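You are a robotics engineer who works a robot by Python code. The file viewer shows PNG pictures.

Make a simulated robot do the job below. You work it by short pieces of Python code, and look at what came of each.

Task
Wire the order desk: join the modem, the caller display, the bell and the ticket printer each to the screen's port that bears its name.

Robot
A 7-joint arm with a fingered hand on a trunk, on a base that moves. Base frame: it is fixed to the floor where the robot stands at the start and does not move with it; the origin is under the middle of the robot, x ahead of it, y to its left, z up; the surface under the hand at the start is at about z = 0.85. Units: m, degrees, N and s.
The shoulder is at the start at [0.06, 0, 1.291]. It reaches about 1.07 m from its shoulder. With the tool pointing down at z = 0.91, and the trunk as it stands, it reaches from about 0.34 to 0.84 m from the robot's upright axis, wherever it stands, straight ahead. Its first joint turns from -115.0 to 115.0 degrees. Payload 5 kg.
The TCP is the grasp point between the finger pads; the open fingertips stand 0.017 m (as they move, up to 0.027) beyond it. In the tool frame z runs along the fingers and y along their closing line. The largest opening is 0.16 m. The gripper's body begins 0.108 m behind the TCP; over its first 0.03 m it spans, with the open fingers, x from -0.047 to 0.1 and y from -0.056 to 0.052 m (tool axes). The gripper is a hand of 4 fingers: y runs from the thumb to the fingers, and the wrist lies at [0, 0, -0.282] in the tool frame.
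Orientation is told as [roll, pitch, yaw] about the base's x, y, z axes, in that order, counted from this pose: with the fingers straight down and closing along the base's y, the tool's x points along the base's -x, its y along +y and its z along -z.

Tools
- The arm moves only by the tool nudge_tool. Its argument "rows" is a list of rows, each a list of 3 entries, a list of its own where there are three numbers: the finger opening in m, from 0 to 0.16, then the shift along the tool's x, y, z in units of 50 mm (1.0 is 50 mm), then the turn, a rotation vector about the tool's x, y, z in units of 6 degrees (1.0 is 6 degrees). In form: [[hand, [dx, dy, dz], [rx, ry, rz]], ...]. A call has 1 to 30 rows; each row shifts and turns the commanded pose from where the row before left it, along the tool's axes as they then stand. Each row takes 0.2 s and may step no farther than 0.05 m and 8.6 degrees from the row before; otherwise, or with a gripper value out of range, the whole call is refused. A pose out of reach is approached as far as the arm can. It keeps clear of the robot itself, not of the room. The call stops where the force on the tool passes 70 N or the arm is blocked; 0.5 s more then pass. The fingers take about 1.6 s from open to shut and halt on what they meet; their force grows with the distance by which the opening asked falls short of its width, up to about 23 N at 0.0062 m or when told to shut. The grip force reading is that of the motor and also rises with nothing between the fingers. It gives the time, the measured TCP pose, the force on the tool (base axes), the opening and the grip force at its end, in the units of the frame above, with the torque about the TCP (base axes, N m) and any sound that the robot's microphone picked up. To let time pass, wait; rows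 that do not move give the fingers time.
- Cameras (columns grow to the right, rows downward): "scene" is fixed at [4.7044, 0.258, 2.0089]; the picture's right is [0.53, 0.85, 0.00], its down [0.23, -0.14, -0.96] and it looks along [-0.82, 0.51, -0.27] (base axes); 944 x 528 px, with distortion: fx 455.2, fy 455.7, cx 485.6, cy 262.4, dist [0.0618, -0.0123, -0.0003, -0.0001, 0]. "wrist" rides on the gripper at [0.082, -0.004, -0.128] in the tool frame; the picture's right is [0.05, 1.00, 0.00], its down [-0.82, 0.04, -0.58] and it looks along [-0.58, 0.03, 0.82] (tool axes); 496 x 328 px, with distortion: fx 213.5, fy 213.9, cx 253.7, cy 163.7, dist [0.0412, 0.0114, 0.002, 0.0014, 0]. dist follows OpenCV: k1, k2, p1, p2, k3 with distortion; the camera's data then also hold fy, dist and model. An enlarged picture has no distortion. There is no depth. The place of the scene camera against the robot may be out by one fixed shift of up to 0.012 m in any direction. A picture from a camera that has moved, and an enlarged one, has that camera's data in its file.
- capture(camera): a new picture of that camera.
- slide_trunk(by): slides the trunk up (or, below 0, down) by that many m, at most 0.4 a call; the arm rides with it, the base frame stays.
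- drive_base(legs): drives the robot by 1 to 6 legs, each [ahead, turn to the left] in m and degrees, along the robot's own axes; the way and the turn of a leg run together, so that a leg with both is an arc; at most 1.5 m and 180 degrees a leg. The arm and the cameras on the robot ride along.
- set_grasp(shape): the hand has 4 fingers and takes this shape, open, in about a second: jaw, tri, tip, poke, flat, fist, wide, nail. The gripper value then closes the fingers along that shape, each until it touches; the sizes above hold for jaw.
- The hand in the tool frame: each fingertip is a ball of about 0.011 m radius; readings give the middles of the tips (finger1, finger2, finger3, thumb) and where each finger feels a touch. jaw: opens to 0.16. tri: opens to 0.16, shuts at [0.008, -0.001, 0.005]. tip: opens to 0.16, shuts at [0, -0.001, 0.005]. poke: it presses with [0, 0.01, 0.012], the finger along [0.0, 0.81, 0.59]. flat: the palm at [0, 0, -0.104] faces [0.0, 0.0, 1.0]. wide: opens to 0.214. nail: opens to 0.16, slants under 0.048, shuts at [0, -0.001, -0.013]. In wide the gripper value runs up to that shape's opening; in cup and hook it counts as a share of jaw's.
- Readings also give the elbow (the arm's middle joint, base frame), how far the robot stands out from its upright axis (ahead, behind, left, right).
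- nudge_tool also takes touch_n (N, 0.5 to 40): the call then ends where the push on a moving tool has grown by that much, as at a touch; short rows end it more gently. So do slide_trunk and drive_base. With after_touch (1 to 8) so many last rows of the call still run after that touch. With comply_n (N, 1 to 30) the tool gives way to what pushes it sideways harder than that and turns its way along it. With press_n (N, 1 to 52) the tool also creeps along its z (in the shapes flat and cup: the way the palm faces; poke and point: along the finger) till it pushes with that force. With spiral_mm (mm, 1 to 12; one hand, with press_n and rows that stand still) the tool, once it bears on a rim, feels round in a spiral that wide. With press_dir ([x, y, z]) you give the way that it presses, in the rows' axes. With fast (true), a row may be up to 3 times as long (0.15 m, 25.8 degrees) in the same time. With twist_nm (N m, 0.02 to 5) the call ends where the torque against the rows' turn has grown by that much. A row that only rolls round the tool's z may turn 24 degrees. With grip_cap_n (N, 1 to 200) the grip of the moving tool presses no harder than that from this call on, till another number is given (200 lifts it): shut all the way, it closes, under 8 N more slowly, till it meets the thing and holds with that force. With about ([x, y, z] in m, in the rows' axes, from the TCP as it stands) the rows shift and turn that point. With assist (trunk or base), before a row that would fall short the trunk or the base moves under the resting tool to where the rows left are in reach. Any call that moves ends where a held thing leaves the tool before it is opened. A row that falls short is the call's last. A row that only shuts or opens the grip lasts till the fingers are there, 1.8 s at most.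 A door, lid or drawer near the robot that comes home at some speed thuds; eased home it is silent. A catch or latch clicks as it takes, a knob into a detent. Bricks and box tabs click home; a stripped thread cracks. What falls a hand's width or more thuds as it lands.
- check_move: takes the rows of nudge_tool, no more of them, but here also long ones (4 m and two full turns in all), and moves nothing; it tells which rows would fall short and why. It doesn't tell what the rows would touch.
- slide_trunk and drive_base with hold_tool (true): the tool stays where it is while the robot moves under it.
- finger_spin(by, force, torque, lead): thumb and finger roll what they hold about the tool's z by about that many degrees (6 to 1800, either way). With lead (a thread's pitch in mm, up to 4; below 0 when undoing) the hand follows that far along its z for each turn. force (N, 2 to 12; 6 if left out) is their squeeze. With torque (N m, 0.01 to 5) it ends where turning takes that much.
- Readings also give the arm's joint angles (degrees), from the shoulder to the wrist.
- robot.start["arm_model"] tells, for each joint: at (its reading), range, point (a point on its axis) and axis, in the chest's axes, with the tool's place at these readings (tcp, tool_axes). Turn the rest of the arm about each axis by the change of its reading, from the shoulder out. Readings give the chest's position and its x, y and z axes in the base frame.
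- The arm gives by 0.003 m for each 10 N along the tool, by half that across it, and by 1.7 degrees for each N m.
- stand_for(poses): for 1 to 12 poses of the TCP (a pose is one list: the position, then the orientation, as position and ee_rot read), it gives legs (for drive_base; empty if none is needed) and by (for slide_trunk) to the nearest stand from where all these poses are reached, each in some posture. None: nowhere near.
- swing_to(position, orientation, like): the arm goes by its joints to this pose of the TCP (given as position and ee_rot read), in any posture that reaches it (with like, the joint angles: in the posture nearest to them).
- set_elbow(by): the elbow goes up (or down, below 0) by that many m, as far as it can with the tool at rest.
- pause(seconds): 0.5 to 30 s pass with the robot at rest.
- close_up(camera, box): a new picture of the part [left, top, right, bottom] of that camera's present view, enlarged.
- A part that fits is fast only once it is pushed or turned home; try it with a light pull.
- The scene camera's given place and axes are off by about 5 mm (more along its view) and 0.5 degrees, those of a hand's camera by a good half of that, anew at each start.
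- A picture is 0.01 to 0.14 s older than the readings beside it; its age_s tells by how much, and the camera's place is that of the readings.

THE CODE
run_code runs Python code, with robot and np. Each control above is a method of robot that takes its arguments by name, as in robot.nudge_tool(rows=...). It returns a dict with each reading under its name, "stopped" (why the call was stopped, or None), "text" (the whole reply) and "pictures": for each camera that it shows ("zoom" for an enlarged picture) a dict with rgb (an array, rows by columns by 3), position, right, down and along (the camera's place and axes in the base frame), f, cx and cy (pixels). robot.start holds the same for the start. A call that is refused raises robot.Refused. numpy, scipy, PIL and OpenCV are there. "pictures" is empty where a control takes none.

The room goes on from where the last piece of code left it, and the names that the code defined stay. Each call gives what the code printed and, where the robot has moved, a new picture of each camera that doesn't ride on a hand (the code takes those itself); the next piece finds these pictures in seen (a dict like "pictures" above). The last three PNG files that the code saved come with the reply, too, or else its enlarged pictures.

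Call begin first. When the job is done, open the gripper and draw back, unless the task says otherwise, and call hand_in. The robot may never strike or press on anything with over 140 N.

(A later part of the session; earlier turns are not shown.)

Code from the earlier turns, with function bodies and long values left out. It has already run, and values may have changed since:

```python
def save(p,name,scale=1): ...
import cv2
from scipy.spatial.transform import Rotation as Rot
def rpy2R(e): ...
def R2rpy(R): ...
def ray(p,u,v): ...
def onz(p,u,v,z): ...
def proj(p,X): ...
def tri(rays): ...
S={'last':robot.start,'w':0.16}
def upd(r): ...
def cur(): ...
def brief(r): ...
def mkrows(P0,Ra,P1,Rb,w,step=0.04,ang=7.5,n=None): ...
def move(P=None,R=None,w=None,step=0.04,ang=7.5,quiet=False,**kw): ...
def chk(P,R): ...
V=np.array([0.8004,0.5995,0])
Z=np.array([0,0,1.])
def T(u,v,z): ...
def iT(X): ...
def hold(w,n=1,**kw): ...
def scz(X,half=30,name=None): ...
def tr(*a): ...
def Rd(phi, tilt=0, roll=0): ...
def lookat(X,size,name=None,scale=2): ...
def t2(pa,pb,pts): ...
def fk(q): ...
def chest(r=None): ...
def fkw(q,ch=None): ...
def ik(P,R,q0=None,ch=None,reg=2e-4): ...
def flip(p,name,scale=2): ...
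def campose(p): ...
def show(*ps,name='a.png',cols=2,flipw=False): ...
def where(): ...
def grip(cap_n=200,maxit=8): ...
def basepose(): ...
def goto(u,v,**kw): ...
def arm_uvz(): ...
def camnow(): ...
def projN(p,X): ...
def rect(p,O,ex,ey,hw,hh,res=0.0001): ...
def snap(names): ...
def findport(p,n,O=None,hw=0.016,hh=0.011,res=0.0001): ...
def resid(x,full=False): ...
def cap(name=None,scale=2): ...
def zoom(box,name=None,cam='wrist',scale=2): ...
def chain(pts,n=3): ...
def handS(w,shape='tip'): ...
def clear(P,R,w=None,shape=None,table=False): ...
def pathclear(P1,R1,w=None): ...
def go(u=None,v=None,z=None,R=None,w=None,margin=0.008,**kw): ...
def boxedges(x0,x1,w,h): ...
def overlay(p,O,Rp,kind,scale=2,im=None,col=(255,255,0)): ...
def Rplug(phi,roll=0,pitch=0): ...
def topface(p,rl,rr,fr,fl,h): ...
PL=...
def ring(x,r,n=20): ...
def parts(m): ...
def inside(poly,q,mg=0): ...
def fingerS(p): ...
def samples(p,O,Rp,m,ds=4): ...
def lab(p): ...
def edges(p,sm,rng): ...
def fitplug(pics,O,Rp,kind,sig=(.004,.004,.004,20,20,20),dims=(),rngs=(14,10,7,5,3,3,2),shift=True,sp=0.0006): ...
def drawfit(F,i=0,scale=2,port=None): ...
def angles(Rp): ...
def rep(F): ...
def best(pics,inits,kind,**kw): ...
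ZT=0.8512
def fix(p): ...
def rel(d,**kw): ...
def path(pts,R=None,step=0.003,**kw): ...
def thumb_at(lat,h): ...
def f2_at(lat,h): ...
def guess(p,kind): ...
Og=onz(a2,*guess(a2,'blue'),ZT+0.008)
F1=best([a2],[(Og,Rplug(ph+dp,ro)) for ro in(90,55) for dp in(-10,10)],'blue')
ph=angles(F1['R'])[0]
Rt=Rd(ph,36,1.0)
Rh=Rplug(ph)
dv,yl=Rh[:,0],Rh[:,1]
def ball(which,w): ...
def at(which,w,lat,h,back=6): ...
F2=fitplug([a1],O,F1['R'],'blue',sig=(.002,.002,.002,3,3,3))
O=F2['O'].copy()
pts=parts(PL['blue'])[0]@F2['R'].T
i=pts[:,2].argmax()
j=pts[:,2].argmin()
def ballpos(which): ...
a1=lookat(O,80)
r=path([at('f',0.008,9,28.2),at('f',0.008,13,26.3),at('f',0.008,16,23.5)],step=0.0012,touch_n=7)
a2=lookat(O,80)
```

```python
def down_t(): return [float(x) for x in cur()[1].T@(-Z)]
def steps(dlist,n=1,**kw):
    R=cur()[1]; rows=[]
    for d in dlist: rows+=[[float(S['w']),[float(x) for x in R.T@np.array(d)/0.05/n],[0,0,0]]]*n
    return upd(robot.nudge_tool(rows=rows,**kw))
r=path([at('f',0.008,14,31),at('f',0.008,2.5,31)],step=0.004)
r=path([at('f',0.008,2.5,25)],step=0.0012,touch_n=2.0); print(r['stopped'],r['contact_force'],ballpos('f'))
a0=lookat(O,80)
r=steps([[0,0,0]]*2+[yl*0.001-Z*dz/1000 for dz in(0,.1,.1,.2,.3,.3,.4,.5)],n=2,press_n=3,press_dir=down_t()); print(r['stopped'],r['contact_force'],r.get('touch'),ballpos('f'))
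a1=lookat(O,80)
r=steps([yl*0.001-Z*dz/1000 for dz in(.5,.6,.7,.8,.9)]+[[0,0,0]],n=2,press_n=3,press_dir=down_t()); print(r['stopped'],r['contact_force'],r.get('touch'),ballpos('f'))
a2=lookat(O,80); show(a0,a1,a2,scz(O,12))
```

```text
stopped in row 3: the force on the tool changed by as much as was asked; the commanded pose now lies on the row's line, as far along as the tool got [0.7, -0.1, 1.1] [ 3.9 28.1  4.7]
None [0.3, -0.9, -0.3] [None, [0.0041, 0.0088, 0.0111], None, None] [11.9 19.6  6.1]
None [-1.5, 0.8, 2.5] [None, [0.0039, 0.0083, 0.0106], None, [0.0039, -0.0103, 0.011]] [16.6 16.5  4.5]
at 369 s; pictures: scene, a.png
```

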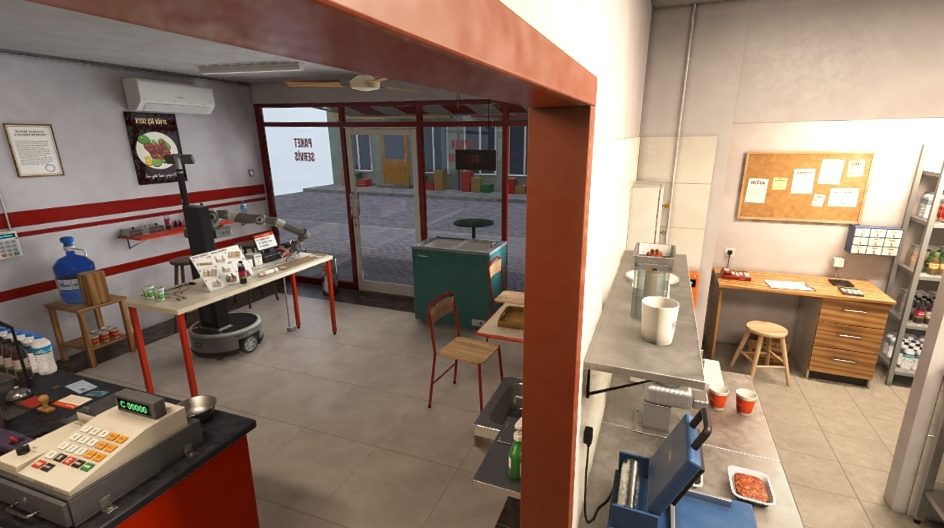

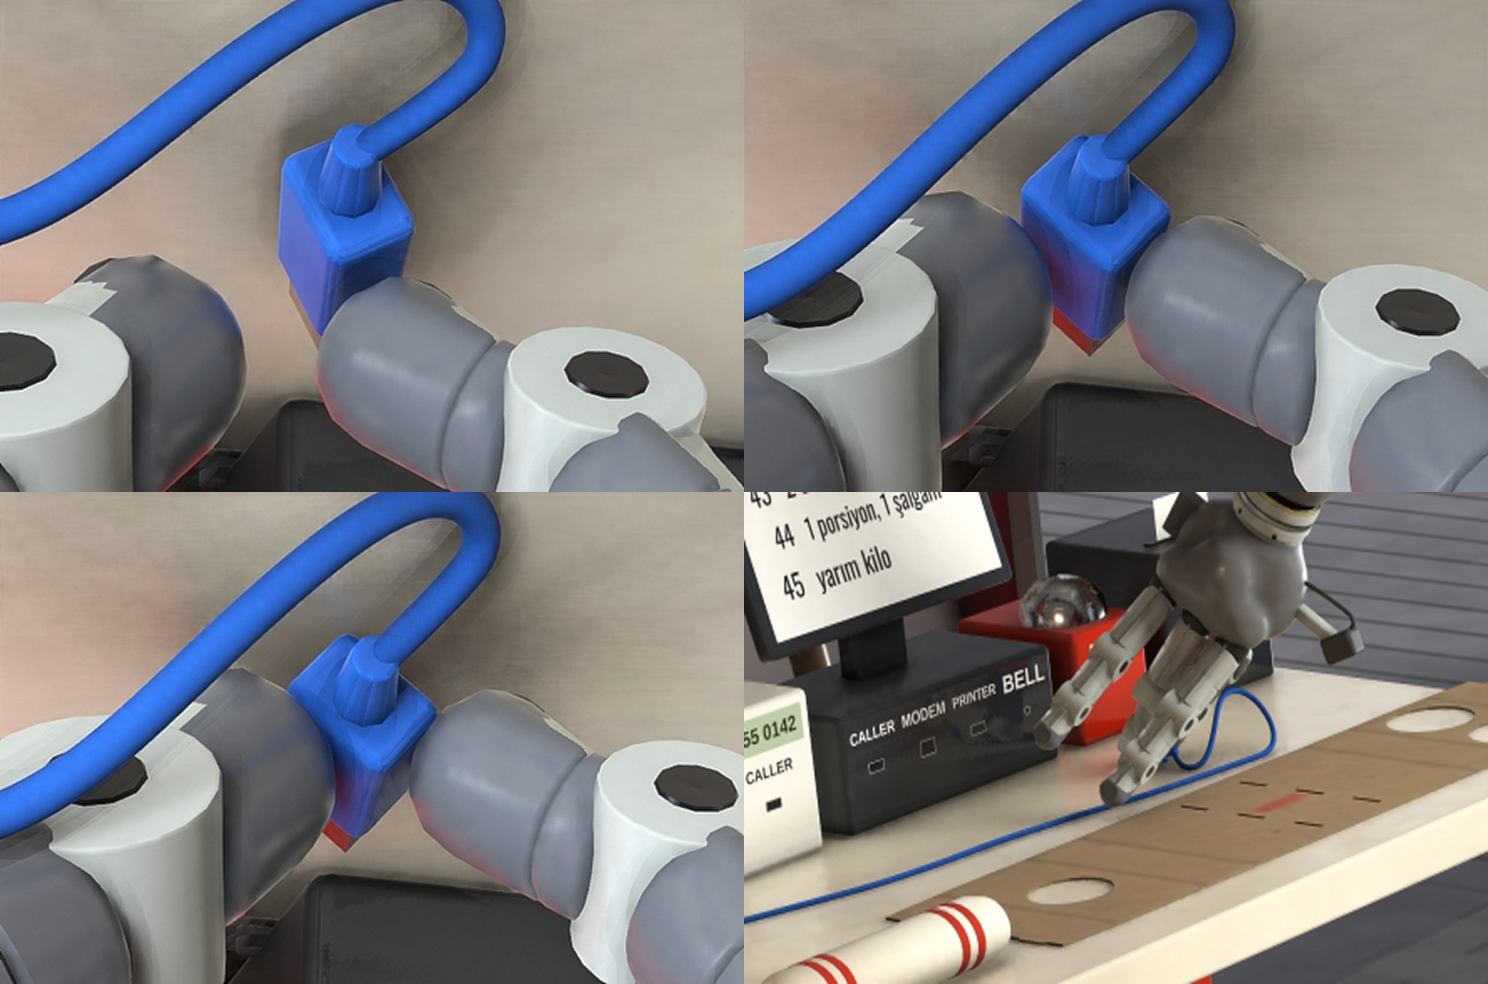

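```python
def fitnow(F,kind,size=80,sig=(.003,.003,.003,25,10,10),drolls=(0,),**kw):
    p=lookat(F['O'],size)
    return best([p],[(F['O'],F['R']@Rot.from_euler('x',d,degrees=True).as_matrix()) for d in drolls],kind,sig=sig,**kw)
def pose_by_thumb(X,R,w): return X-R@ball('t',w)
def turn(R,about,w=None,n=None,ang=2.0,shift=np.zeros(3),**kw):
    P0,Ra=cur(); w=S['w'] if w is None else w; S['w']=w
    rv=Rot.from_matrix(Ra.T@R).as_rotvec(degrees=True); n=n or max(1,int(np.ceil(np.linalg.norm(rv)/ang)),int(np.ceil(np.linalg.norm(shift)/0.002)))
    rows=mkrows(P0,Ra,P0+shift,R,w,n=n)
    return upd(robot.nudge_tool(rows=rows,about=[float(x) for x in about],**kw))
F3=fitnow(F2,'blue',drolls=(0,-15)); rep(F3); print(ballpos('t'),ballpos('f'))
r=hold(0.021,3); print(ballpos('t'),ballpos('f'))
Rt=Rd(ph,36,9)
r=turn(Rt,ball('t',0.021)); print(ballpos('t'),ballpos('f'))
r=steps([-Z*0.0012]*8,touch_n=2); print(r['stopped'],r.get('touch'),ballpos('t'),ballpos('f'))
F4=fitnow(F3,'blue',drolls=(0,10)); rep(F4)
r=hold(0.010,6,grip_cap_n=4); print(r['width'],r['gripper_force'],r['fingertips'],r.get('touch'),r['contact_force'])
F5=fitnow(F4,'blue',drolls=(0,-15)); rep(F5)
show(drawfit(F3),drawfit(F4),drawfit(F5))
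```

```text
O [1.3384 0.2256 0.8614] phi,pitch(down+),roll [-171.3   -0.2   39.8] score 0.92 sd [1.39 0.46 0.45] [0.8 0.5 0.6]
[-16.5  18.    6.2] [16.6 16.5  4.5]
[-21.9  15.6   7. ] [22.2 14.3  4.8]
[-21.7  17.5   6.6] [22.2 21.2  4.6]
stopped in row 3: the force on the tool changed by as much as was asked; the commanded pose now lies on the row's line, as far along as the tool got [None, None, None, [0.0085, -0.0264, 0.0187]] [-21.3  15.2   5.4] [22.7 18.9  3.3]
O [1.3384 0.226  0.8616] phi,pitch(down+),roll [-171.9    0.7   48.4] score 0.95 sd [0.72 0.12 0.34] [0.6 0.3 0.3]
0.0111 3.0 [[0.0304, 0.1174, -0.008], [-0.0003, 0.0136, 0.0059], [-0.0302, 0.1095, -0.0038], [-0.0006, -0.0157, 0.0034]] [None, [0.0038, 0.0069, 0.0102], None, [0.0039, -0.0092, 0.011]] [-0.5, 0.6, 1.7]
O [1.3361 0.2261 0.8614] phi,pitch(down+),roll [-172.2    0.3   49. ] score 0.95 sd [1.54 0.16 0.73] [0.9 0.9 0.5]
at 375 s; pictures: scene, a.png
```

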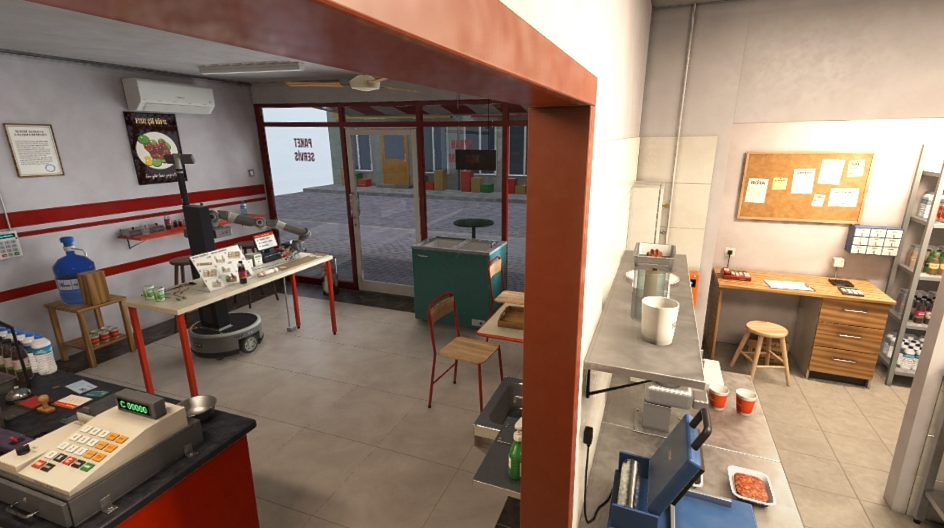

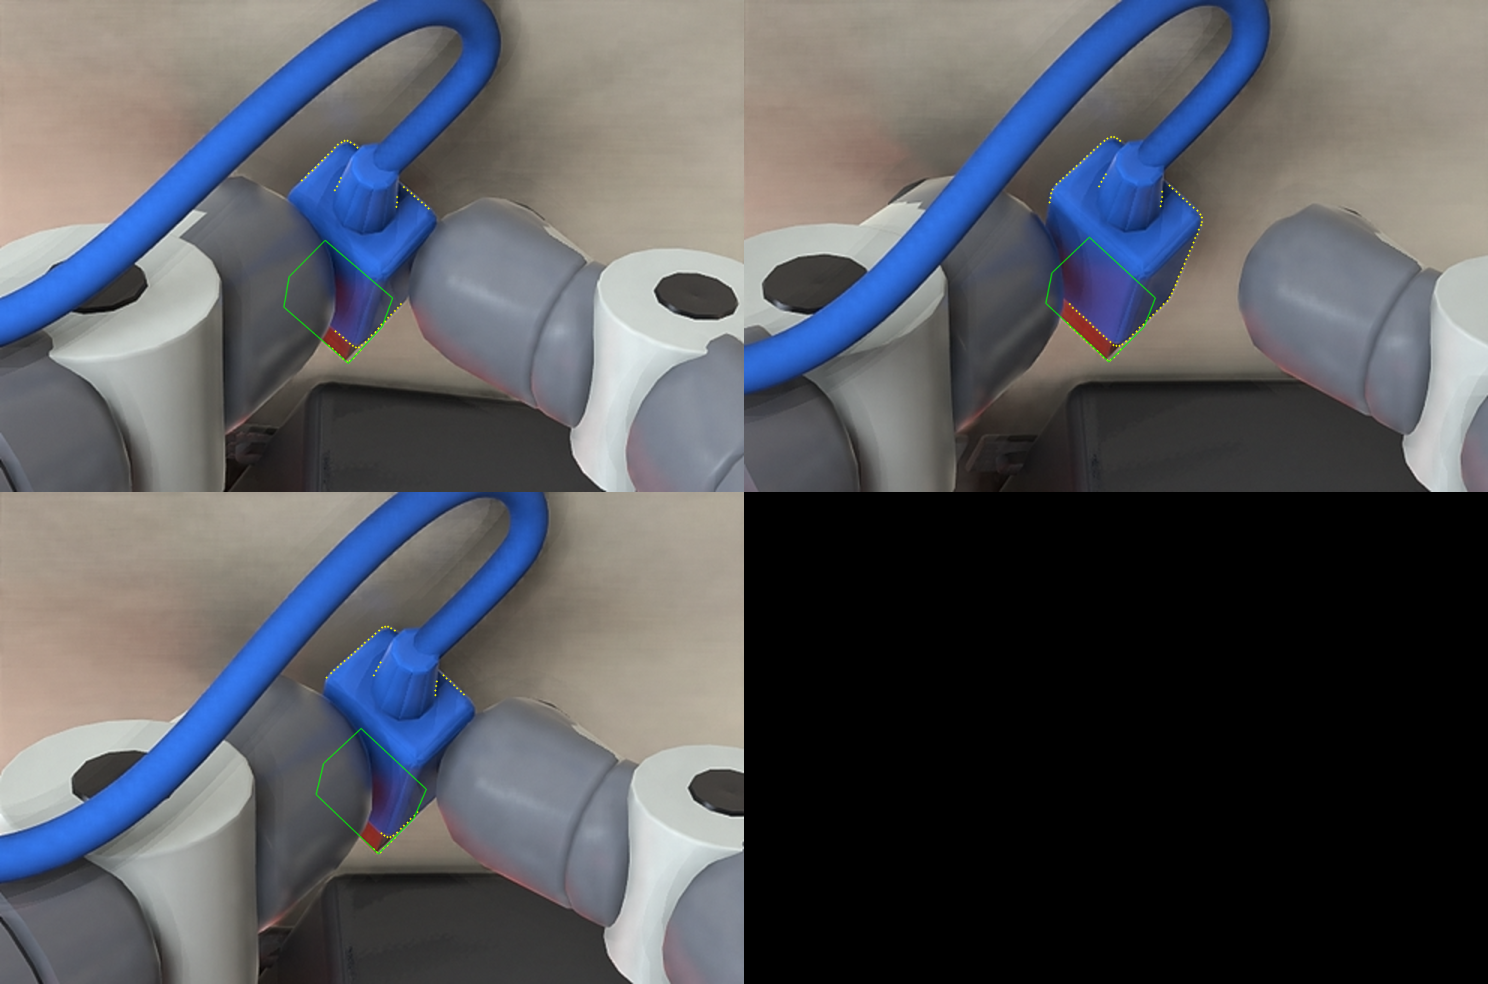

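```python
hold(0.03,3,grip_cap_n=200)
go(z=0.93,step=0.01)
go(1.30,0.26,0.98,Rd(-160,0),w=0.08)
go(1.02,0.27,0.98,Rd(-120,-5))
cap('a.png'); scz(T(1.15,0.25,0.92),30,'b.png')
```

```text
go [1.3385 0.2357 0.9298] clr 0.0637 thumb bell F [0.4, 0.0, 0.0] J [52, 87, -22, 29, -21, 128, 58]  
go [1.2992 0.259  0.9793] clr 0.0608 thumb bell F [-0.4, 0.1, 0.0] J [45, 48, -22, 92, 10, 51, 69]  
go [1.0199 0.2694 0.9832] clr 0.0575 thumb caller F [-0.7, 0.6, -0.7] J [85, 38, -6, 109, 7, 36, 7]
at 382 s; pictures: scene, a.png, b.png
```

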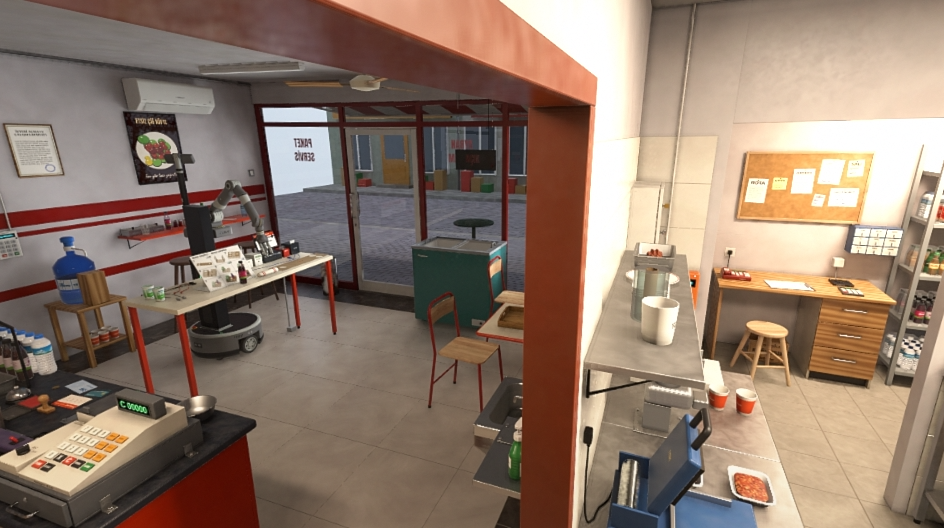

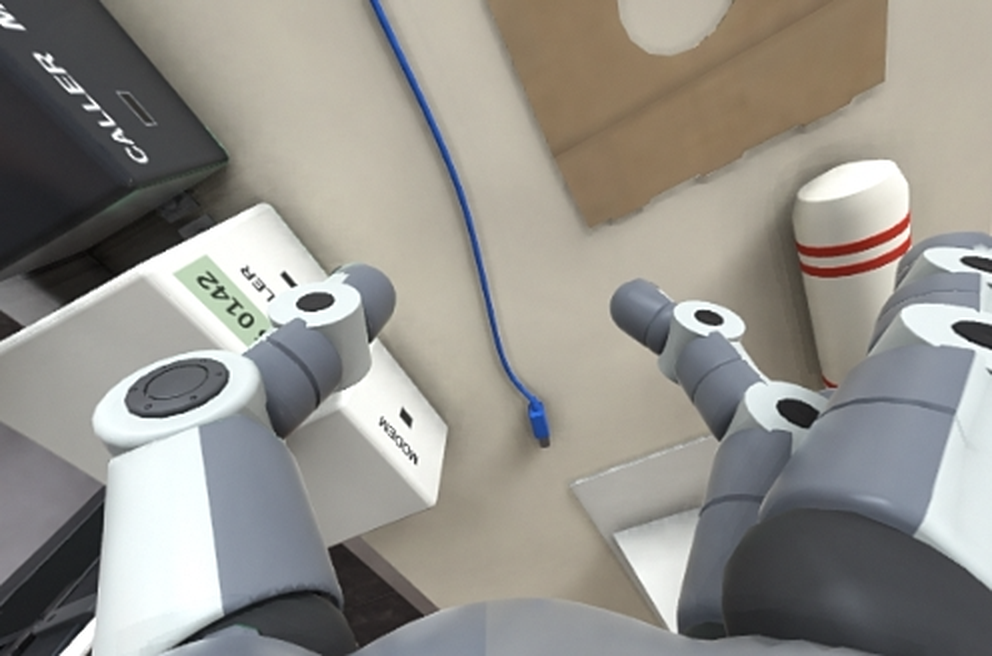

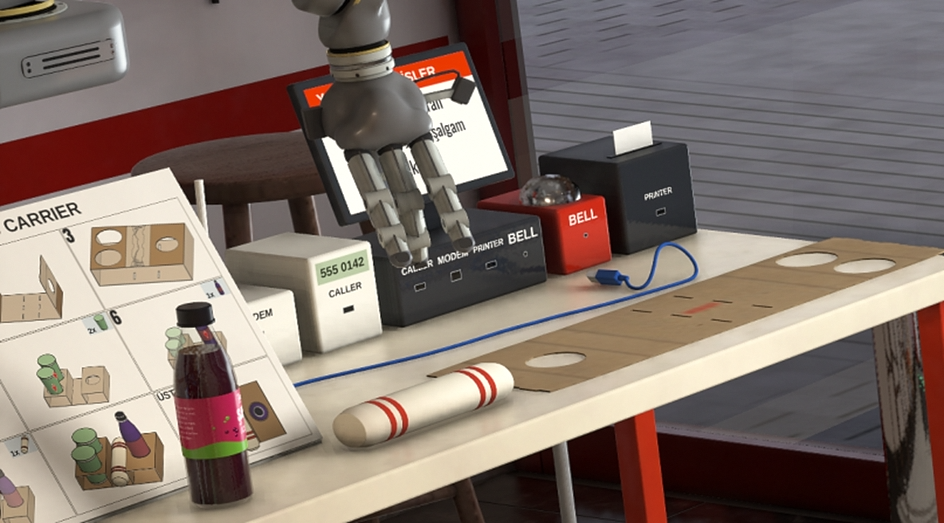

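```python
p=cap(); Og=onz(p,538/2,415/2,ZT+0.007); print(iT(Og))
go(0.92,0.25,0.94,Rd(-115,0),w=0.06)
a2=lookat(Og,60)
Og=onz(a2,*guess(a2,'blue'),ZT+0.007)
G1=best([a2],[(Og,Rplug(-115+dp,ro)) for ro in(90,45,0,135) for dp in(-8,8)],'blue'); rep(G1)
show(drawfit(G1),cap())
```

```text
[0.8622 0.2202 0.8582]
go [0.9183 0.2535 0.9402] clr 0.0366 thumb modem F [0.1, -0.1, 0.2] J [94, 44, -7, 108, 2, 34, -2]  
O [0.8594 0.2198 0.8591] phi,pitch(down+),roll [-103.    -0.7   92.2] score 0.95 sd [0.71 0.95 0.11] [0.4 0.2 0.7]
at 383 s; pictures: scene, a.png
```

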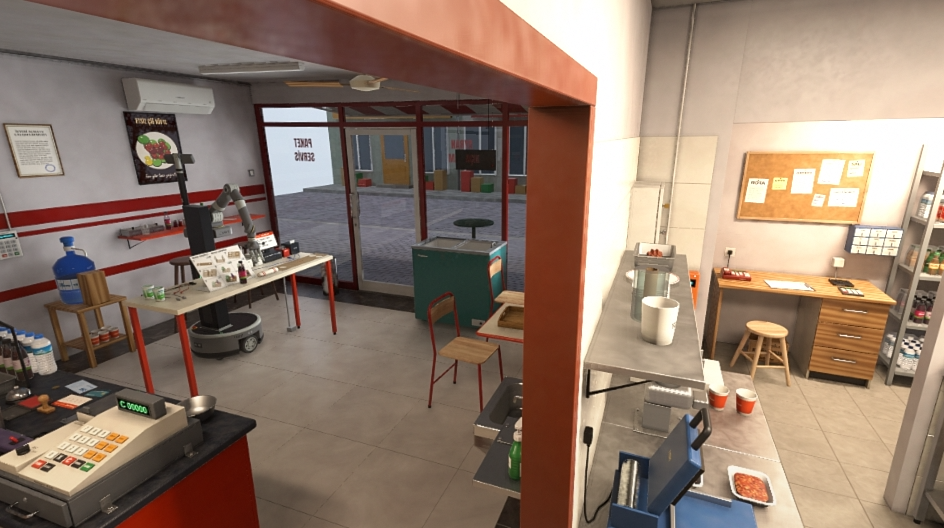

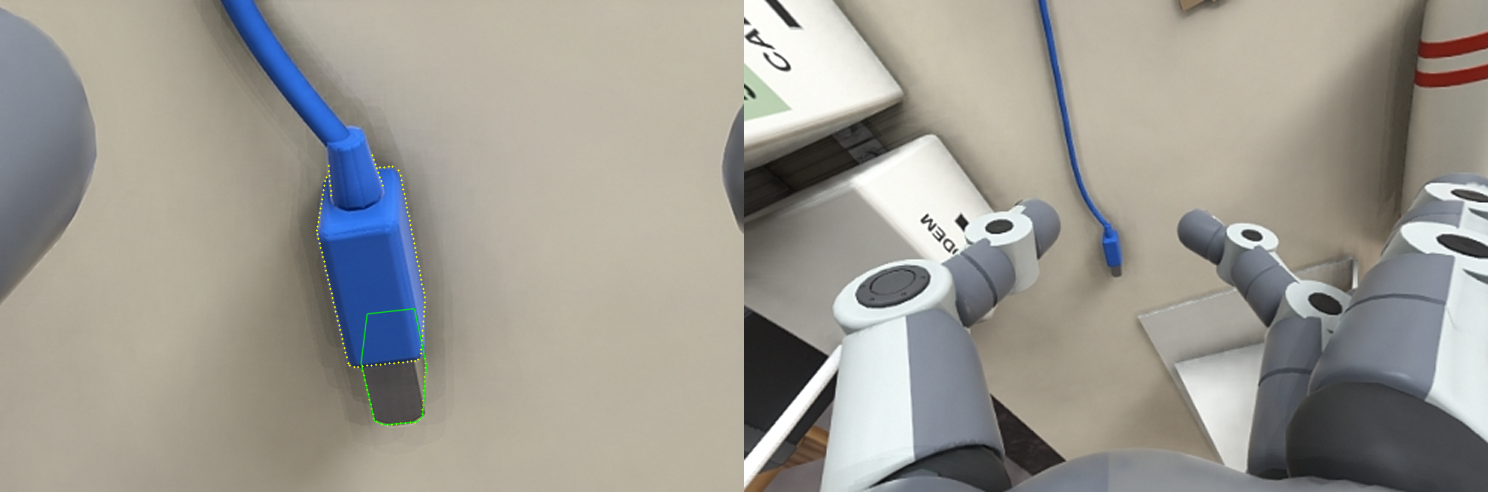

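```python
def setframe(F):
    global O,ph,dv,yl
    O=F['O'].copy(); ph=angles(F['R'])[0]; Rh=Rplug(ph); dv,yl=Rh[:,0],Rh[:,1]
setframe(G1); Rt=Rd(-85,0,0); w=0.045
go(*iT(at('t',w,-24,45,2)),Rt,w=w,margin=0.003)
go(*iT(at('t',w,-24,16.5,2)),margin=0.003,step=0.008)
r=path([at('t',w,-18,16.5,2),at('t',w,-10,21,2),at('t',w,-4,26,2)],step=0.003); print(ballpos('t'))
a1=lookat(O,80)
go(z=0.91,step=0.006,margin=0.003)
a2=lookat(O+yl*0.01,60)
Og=onz(a2,*guess(a2,'blue'),ZT+0.007)
G2=best([a2],[(Og,Rplug(ph+dp,ro)) for ro in(90,45,0) for dp in(-12,0,12)],'blue'); rep(G2)
show(a1,drawfit(G2))
```

```text
go [0.8705 0.2307 0.8996] clr 0.0109 thumb modem F [0.8, -0.7, 0.0] J [104, 48, -1, 108, -5, 28, -29]  
go [0.8721 0.2335 0.8715] clr 0.0079 thumb modem F [1.1, 0.0, -0.3] J [104, 52, -1, 107, -4, 25, -28]  
[-4.3 25.3  1.4]
go [0.8641 0.2491 0.9116] clr 0.0285 thumb modem F [0.0, -0.1, -0.7] J [102, 48, -4, 105, -2, 32, -33]  
O [0.857  0.225  0.8571] phi,pitch(down+),roll [-110.2   -1.2   90.7] score 0.98 sd [0.37 0.8  0.04] [0.4 0.2 1.9]
at 389 s; pictures: scene, a.png
```

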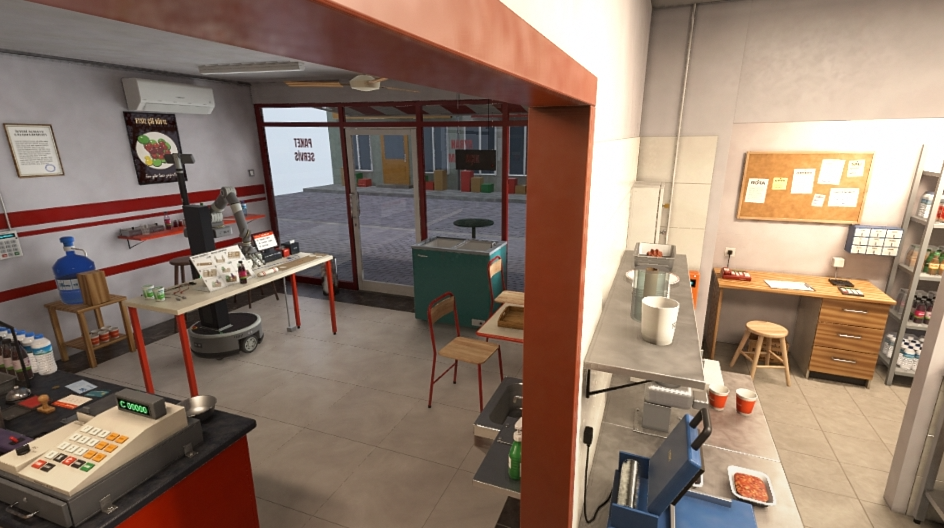

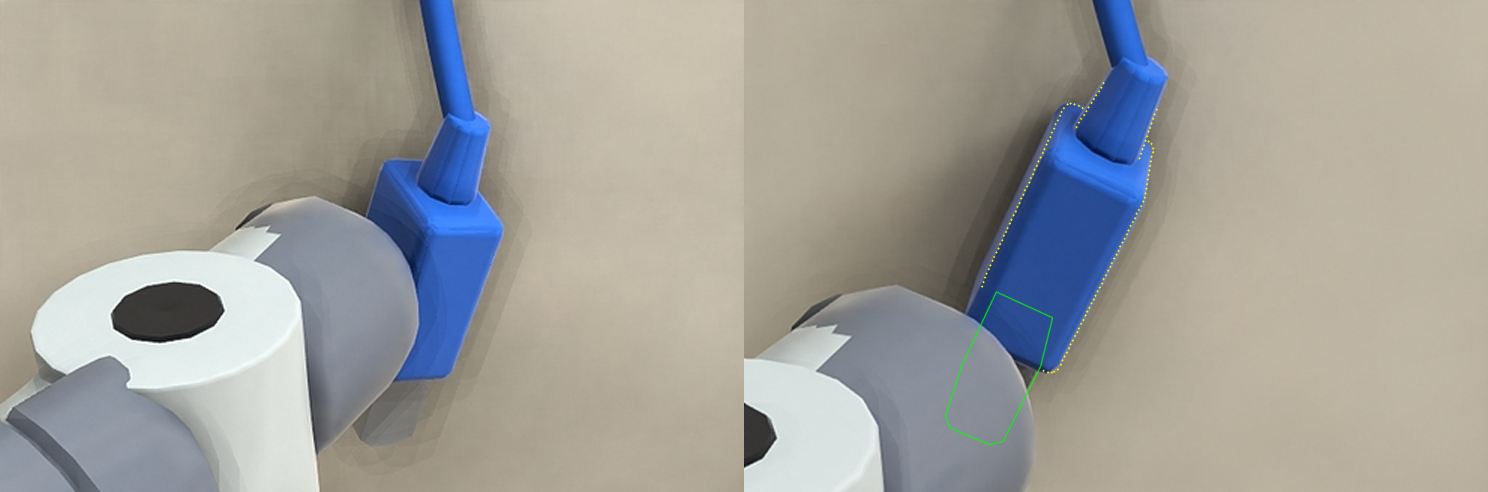

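```python
setframe(G2); Rt=Rd(-92,0,0)
go(*iT(at('t',w,-24,45,0)),Rt,w=w,margin=0.003)
go(*iT(at('t',w,-24,16.5,0)),margin=0.003,step=0.008)
r=path([at('t',w,-18,16.5,0),at('t',w,-10,20.5,0),at('t',w,-2,24,0),at('t',w,6,26,0)],step=0.003); print(ballpos('t'))
a0=lookat(O,80)
r=path([at('t',w,14,26,0),at('t',w,20,25,0)],step=0.003,touch_n=5); print(ballpos('t'),r['stopped'])
a1=lookat(O+yl*0.02,80)
go(z=0.91,step=0.006,margin=0.003)
go(*iT(O+yl*0.02)[:2],0.91,Rd(-105,0),margin=0.003)
a2=lookat(O+yl*0.02,60)
Og=onz(a2,*guess(a2,'blue'),ZT+0.007)
G2=best([a2],[(Og,Rplug(ph+dp,ro)) for ro in(90,45,0) for dp in(-12,0,12)],'blue'); rep(G2)
show(a0,a1,drawfit(G2),cap())
```

```text
go [0.8642 0.2376 0.9003] clr 0.0185 thumb modem F [-0.5, -0.1, -0.3] J [102, 48, -5, 107, 2, 28, -29]  
go [0.866  0.2381 0.8716] clr 0.0091 thumb modem F [0.1, 0.4, 0.1] J [102, 52, -4, 106, 3, 26, -28]  
[ 5.6 26.9 -0.9]
[22.5 25.2 -0.1] None
Traceback (most recent call last):
  File "code57", line 9, in <module>
    go(z=0.91,step=0.006,margin=0.003)
    ~~^^^^^^^^^^^^^^^^^^^^^^^^^^^^^^^^
  File "code33", line 60, in go
    if c[0]<margin: raise Exception('too close %s'%(c,))
                    ^^^^^^^^^^^^^^^^^^^^^^^^^^^^^^^^^^^^
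Exception: too close (np.float64(0.0026), 'f1', 'wrap')
at 395 s; pictures: scene, 426_zoom.png, 428_zoom.png
```

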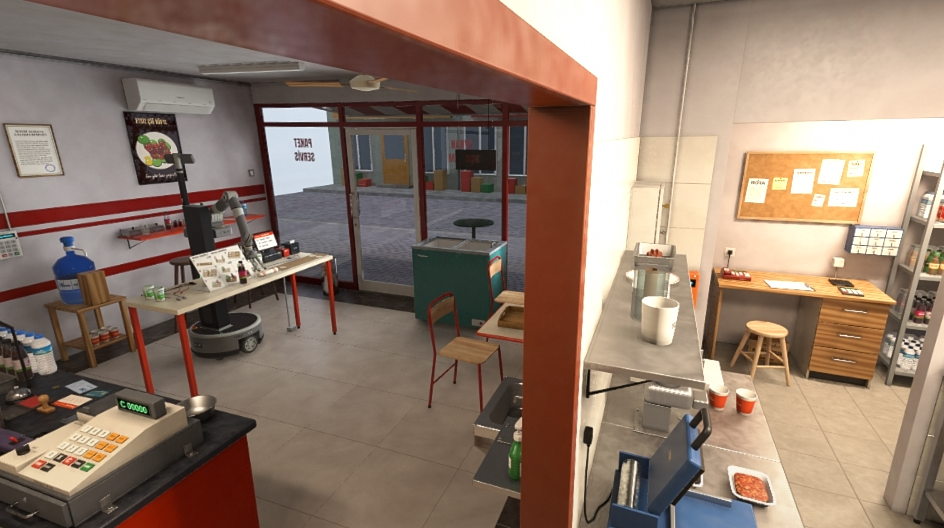

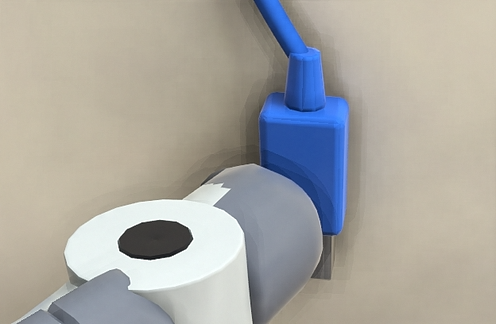

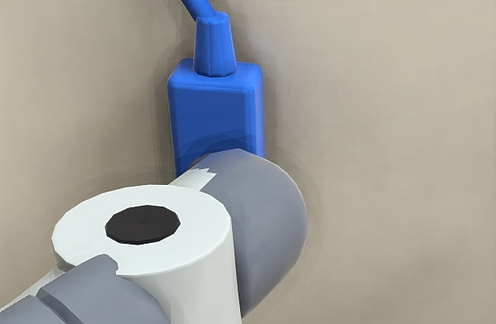

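```python
r=rel(Z*0.012-V*0.006,step=0.004)
def path(pts,R=None,step=0.003,margin=0.004,**kw):
    P,Ra=cur(); rows=[]
    for Q in pts:
        c=clear(Q,Ra)[0]
        if c[0]<margin: raise Exception('too close %s'%(c,))
        rows+=mkrows(P,Ra,Q,Ra,S['w'],step); P=Q
    return upd(robot.nudge_tool(rows=rows,**kw))
go(*iT(O+yl*0.012)[:2],0.91,Rd(-100,0),margin=0.003)
a2=lookat(O+yl*0.015,60)
Og=onz(a2,*guess(a2,'blue'),ZT+0.007)
G2=best([a2],[(Og,Rplug(ph+dp,ro)) for ro in(90,45,0) for dp in(0,12,24)],'blue'); rep(G2)
show(drawfit(G2),scz(T(0.9,0.35,0.9),20))
```

```text
go [0.8535 0.2351 0.9114] clr 0.0087 f3 sign2 F [0.4, -0.3, -0.2] J [102, 47, -7, 107, 4, 31, -25]  
O [0.8588 0.2382 0.8599] phi,pitch(down+),roll [-93.6   6.8   0.6] score 0.86 sd [0.17 0.03 0.39] [0.5 0.5 0.1]
at 397 s; pictures: scene, a.png
```

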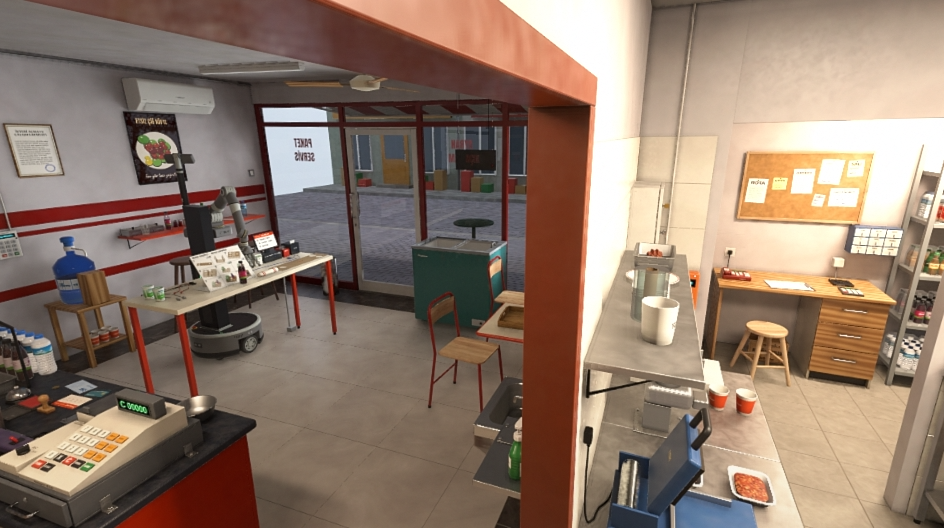

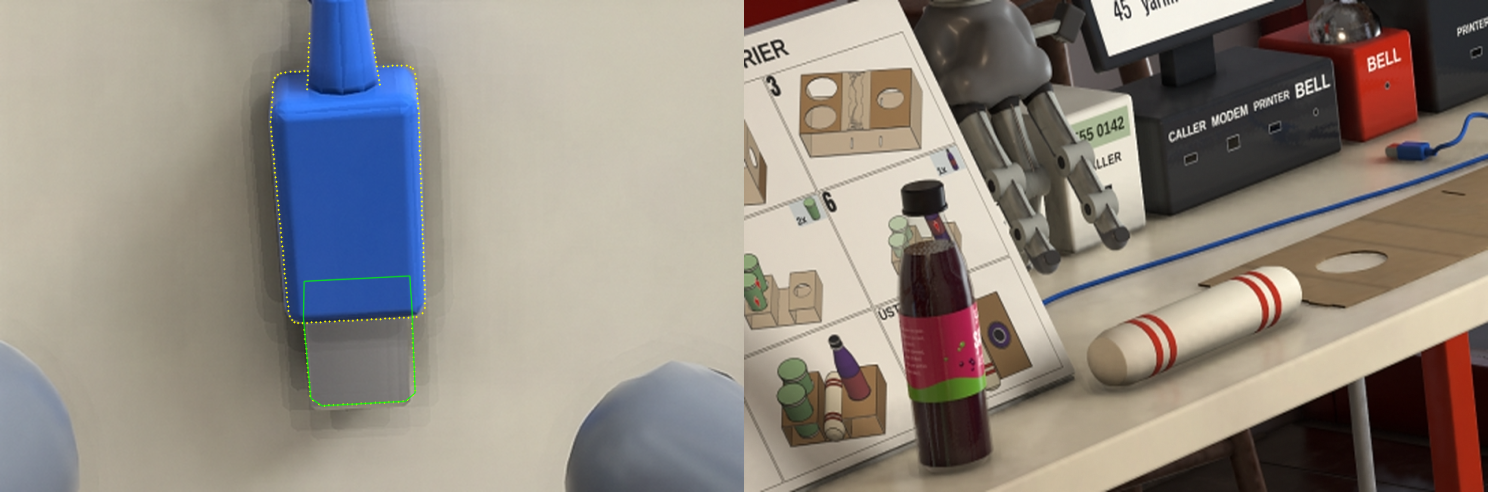

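```python
setframe(G2); Rt=Rd(ph+8,36,0)
def pinch_pose(Rt,hth,back=7,lat=0):
    # pose with the midpoint of the pinch over the plug axis and the thumb centre at height hth (mm)
    Q=O+yl*lat/1000-dv*back/1000; Q[2]=ZT+hth/1000; P=Q-Rt@np.array([0,0,0.005]); P[2]+=Q[2]-(P+Rt@ball('t',0.016))[2]; return P
print(clear(pinch_pose(Rt,15),Rt,0.024,table=True)[:6], ik(pinch_pose(Rt,15),Rt))
go(0.88,0.255,0.92,Rd(-90,10),w=0.026,margin=0.003)
go(*iT(pinch_pose(Rt,42)),Rt,margin=0.003)
a3=lookat(O,70)
G3=fitplug([a2,a3],O-Z*0.003,Rplug(ph),'blue',dims=('L','W','H','tl','tw','th','r0','r1')); rep(G3); print({k:round(float(v)*1000,2) for k,v in G3['m'].items()},G3['sh'])
show(drawfit(G3,0),drawfit(G3,1))
```

```text
[(np.float64(0.0023), 'f1', 'table'), (np.float64(0.0034), 'thumb', 'modem'), (np.float64(0.0034), 'thumb', 'table'), (np.float64(0.0037), 'f2', 'table'), (np.float64(0.0376), 'f3', 'table'), (np.float64(0.0381), 'palm', 'modem')] (array([ 51.92  ,  69.3132, -40.3511, 107.887 ,   2.3231,  21.395 ,   0.7041]), np.float64(3.101571357411108e-06), np.float64(0.0017764088037099809))
go [0.8797 0.2572 0.9185] clr 0.0173 f3 sign2 F [0.6, -0.4, -0.1] J [85, 48, -16, 106, -3, 29, -18]  
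go [0.8681 0.2362 0.8966] clr 0.0075 thumb modem F [-0.4, -0.5, -0.2] J [53, 64, -39, 110, -7, 22, 6]  
O [0.8578 0.2381 0.8577] phi,pitch(down+),roll [-94.   -0.6   0.1] score 0.92 sd [0.87 0.43 1.  ] [0.3 0.5 0.1]
{'L': 25.33, 'W': 15.73, 'H': 11.07, 'tl': 12.36, 'tw': 11.61, 'th': 8.34, 'rl': 9.0, 'r0': 3.85, 'r1': 2.71, 'rb': 1.2, 'tp': 2.0, 'ti': 1.2} [[-0.0003  0.0001  0.0003]
 [ 0.0003 -0.0001 -0.0003]]
at 399 s; pictures: scene, a.png
```

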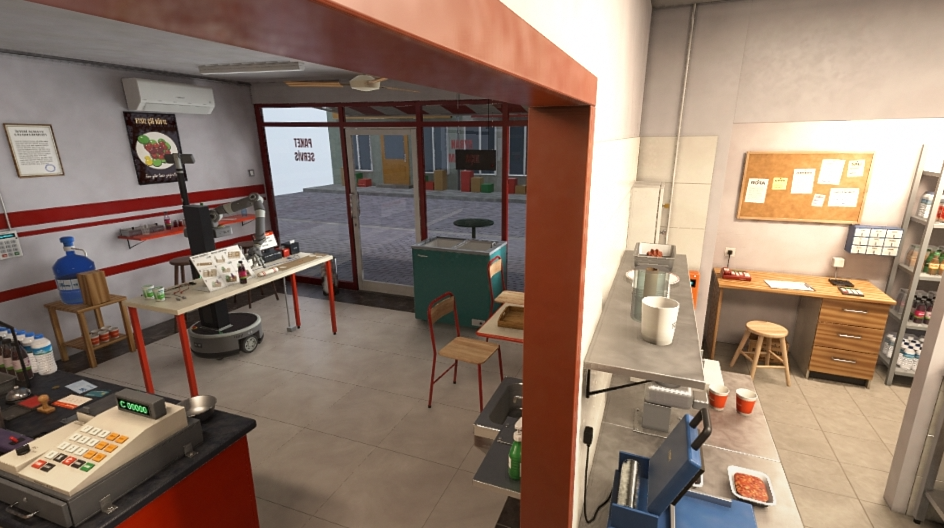

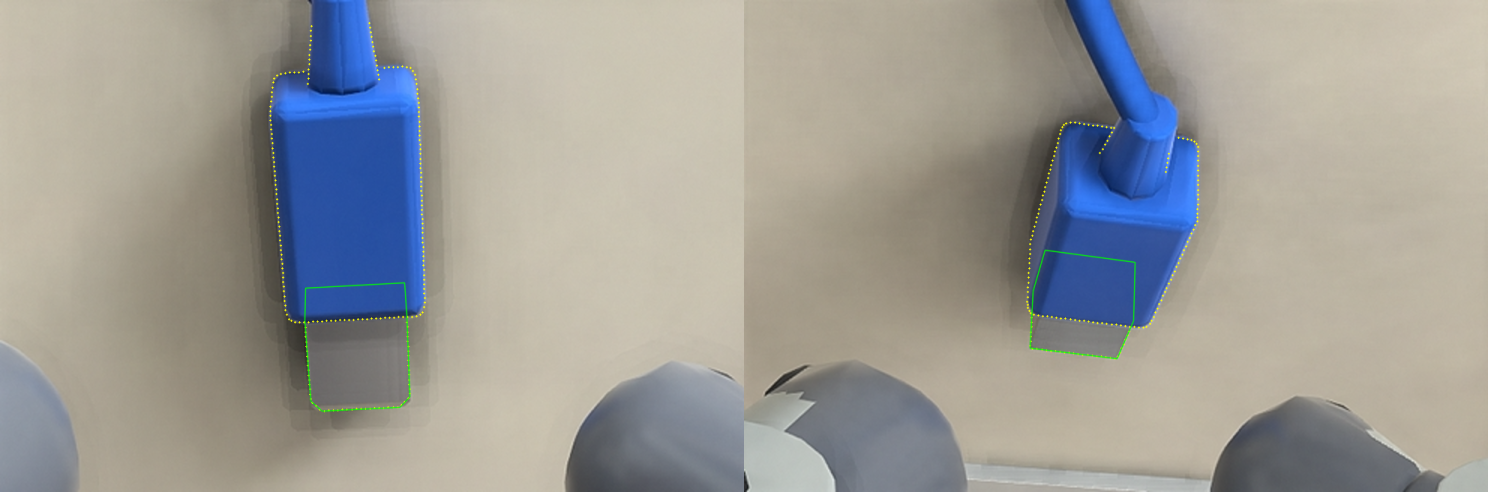

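```python
PL['blue'].update({k:float(v) for k,v in G3['m'].items()})
setframe(G3); Rt=Rd(ph+8,36,0)
hold(0.022,2)
go(*iT(pinch_pose(Rt,22,6.5)),Rt,margin=0.002,step=0.008)
r=path([pinch_pose(Rt,11,6.5)],step=0.001,touch_n=3,margin=0.0); print(r['stopped'],r['contact_force'],r.get('touch'),ballpos('t'),ballpos('f'))
G4=fitnow(G3,'blue'); rep(G4)
r=hold(0.012,5,grip_cap_n=8); print(r['width'],r['gripper_force'],r['fingertips'],r.get('touch'),r['contact_force'])
r=hold(0.007,5); print(r['width'],r['gripper_force'],r['fingertips'],r.get('touch'),r['contact_force'])
G5=fitnow(G4,'blue'); rep(G5)
show(drawfit(G4),drawfit(G5))
```

```text
go [0.8658 0.2389 0.8768] clr 0.0036 thumb modem F [0.2, 0.4, -0.5] J [54, 67, -39, 108, -6, 22, 7]  
stopped in row 10: the force on the tool changed by as much as was asked; the commanded pose now lies on the row's line, as far along as the tool got [0.8, 0.0, 1.3] [None, None, None, [0.008, -0.0264, 0.0194]] [-25.3  16.    2.2] [20.1 14.8  7.6]
O [0.8565 0.2392 0.8574] phi,pitch(down+),roll [-94.3  -0.5  -0. ] score 0.96 sd [0.55 0.11 0.26] [0.5 0.3 0.2]
0.0146 8.3 [[0.0291, 0.1109, -0.0053], [0.0, 0.015, 0.0052], [-0.03, 0.0991, 0.0031], [0.0002, -0.0188, 0.003]] [[0.0347, 0.1113, 0.0023], [0.0022, 0.0064, 0.0072], None, [0.0026, -0.0091, 0.0065]] [0.8, 1.1, 3.8]
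0.0146 8.1 [[0.0299, 0.1088, -0.0028], [0.0, 0.015, 0.0052], [-0.0297, 0.0952, 0.0047], [0.0002, -0.0188, 0.003]] [[0.0349, 0.109, 0.0039], [0.0022, 0.0067, 0.0073], None, [0.0019, -0.009, 0.0068]] [0.4, 1.8, 4.8]
O [0.8577 0.2377 0.8591] phi,pitch(down+),roll [-88.9   3.1  -0.4] score 0.95 sd [0.94 0.19 0.47] [0.7 0.4 0.3]
at 407 s; pictures: scene, a.png
```

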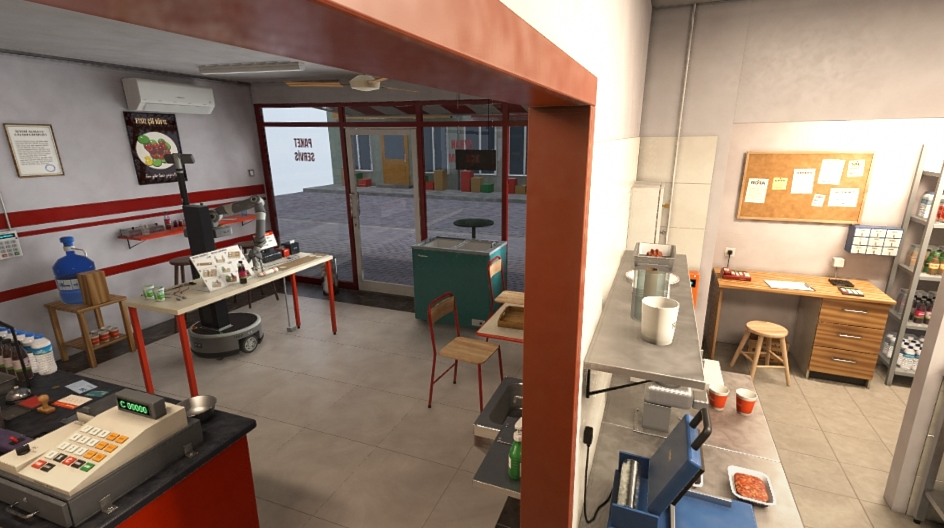

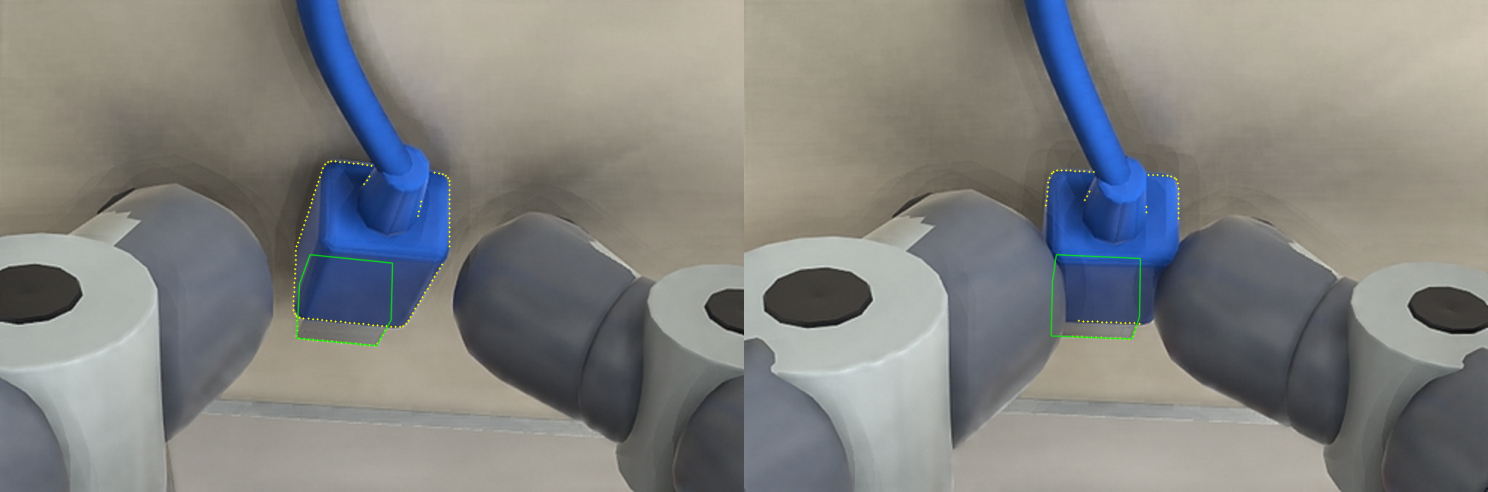

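```python
def inhand(F):
    p=F['pics'][0]; return p['R'].T@(F['O']-p['P']),p['R'].T@F['R']
def fithand(H,kind,size=60,sig=(.002,.002,.002,10,10,10),**kw):
    P,R=cur(); p=lookat(P+R@H[0],size)
    return fitplug([p],p['P']+p['R']@H[0],p['R']@H[1],kind,sig=sig,**kw)
def rephand(H):
    Rr=Rd(0,36).T@Rplug(0); print('in hand',np.round(H[0]*1000,1),'roll,pitch,yaw vs 36deg',np.round(Rot.from_matrix(Rr.T@H[1]).as_rotvec(degrees=True),1))
H=inhand(G5); rephand(H)
r=rel(Z*0.012,step=0.003); r=rel(Z*0.025+V*0.01,step=0.006); r=upd(robot.pause(seconds=0.5))
print(r['width'],r['gripper_force'],r['fingertips'],r.get('touch'))
G6=fithand(H,'blue'); rep(G6); H=inhand(G6); rephand(H)
r=hold(0.007,5,grip_cap_n=15); print(r['width'],r['gripper_force'],r['fingertips'],r.get('touch'))
G7=fithand(H,'blue'); rep(G7); H=inhand(G7); rephand(H)
show(drawfit(G6),drawfit(G7))
```

```text
in hand [-0.5 -1.5 16. ] roll,pitch,yaw vs 36deg [-1.3  3.  -3.4]
0.015 8.3 [[0.03, 0.0992, 0.0032], [0.0001, 0.0141, 0.0054], [-0.0297, 0.0952, 0.0047], [0.0002, -0.0188, 0.003]] [None, [0.0018, 0.0061, 0.0071], None, [0.0014, -0.0096, 0.0076]]
O [0.8578 0.2481 0.8946] phi,pitch(down+),roll [-88.4   2.6  -0.6] score 0.96 sd [0.68 0.07 0.28] [0.5 0.2 0.2]
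in hand [ 0.1 -1.6 15. ] roll,pitch,yaw vs 36deg [-0.6  3.  -2.8]
0.0127 14.6 [[0.0299, 0.0971, 0.0035], [0.0001, 0.0141, 0.0054], [-0.0297, 0.0952, 0.0047], [0.0, -0.018, 0.003]] [None, [0.003, 0.0075, 0.0078], None, [0.0024, -0.009, 0.0071]]
O [0.858  0.2482 0.8941] phi,pitch(down+),roll [-88.2   2.7  -0.9] score 0.97 sd [0.68 0.07 0.29] [0.5 0.2 0.2]
in hand [ 0.5 -1.4 15.4] roll,pitch,yaw vs 36deg [-0.9  3.1 -2.5]
at 411 s; pictures: scene, a.png
```

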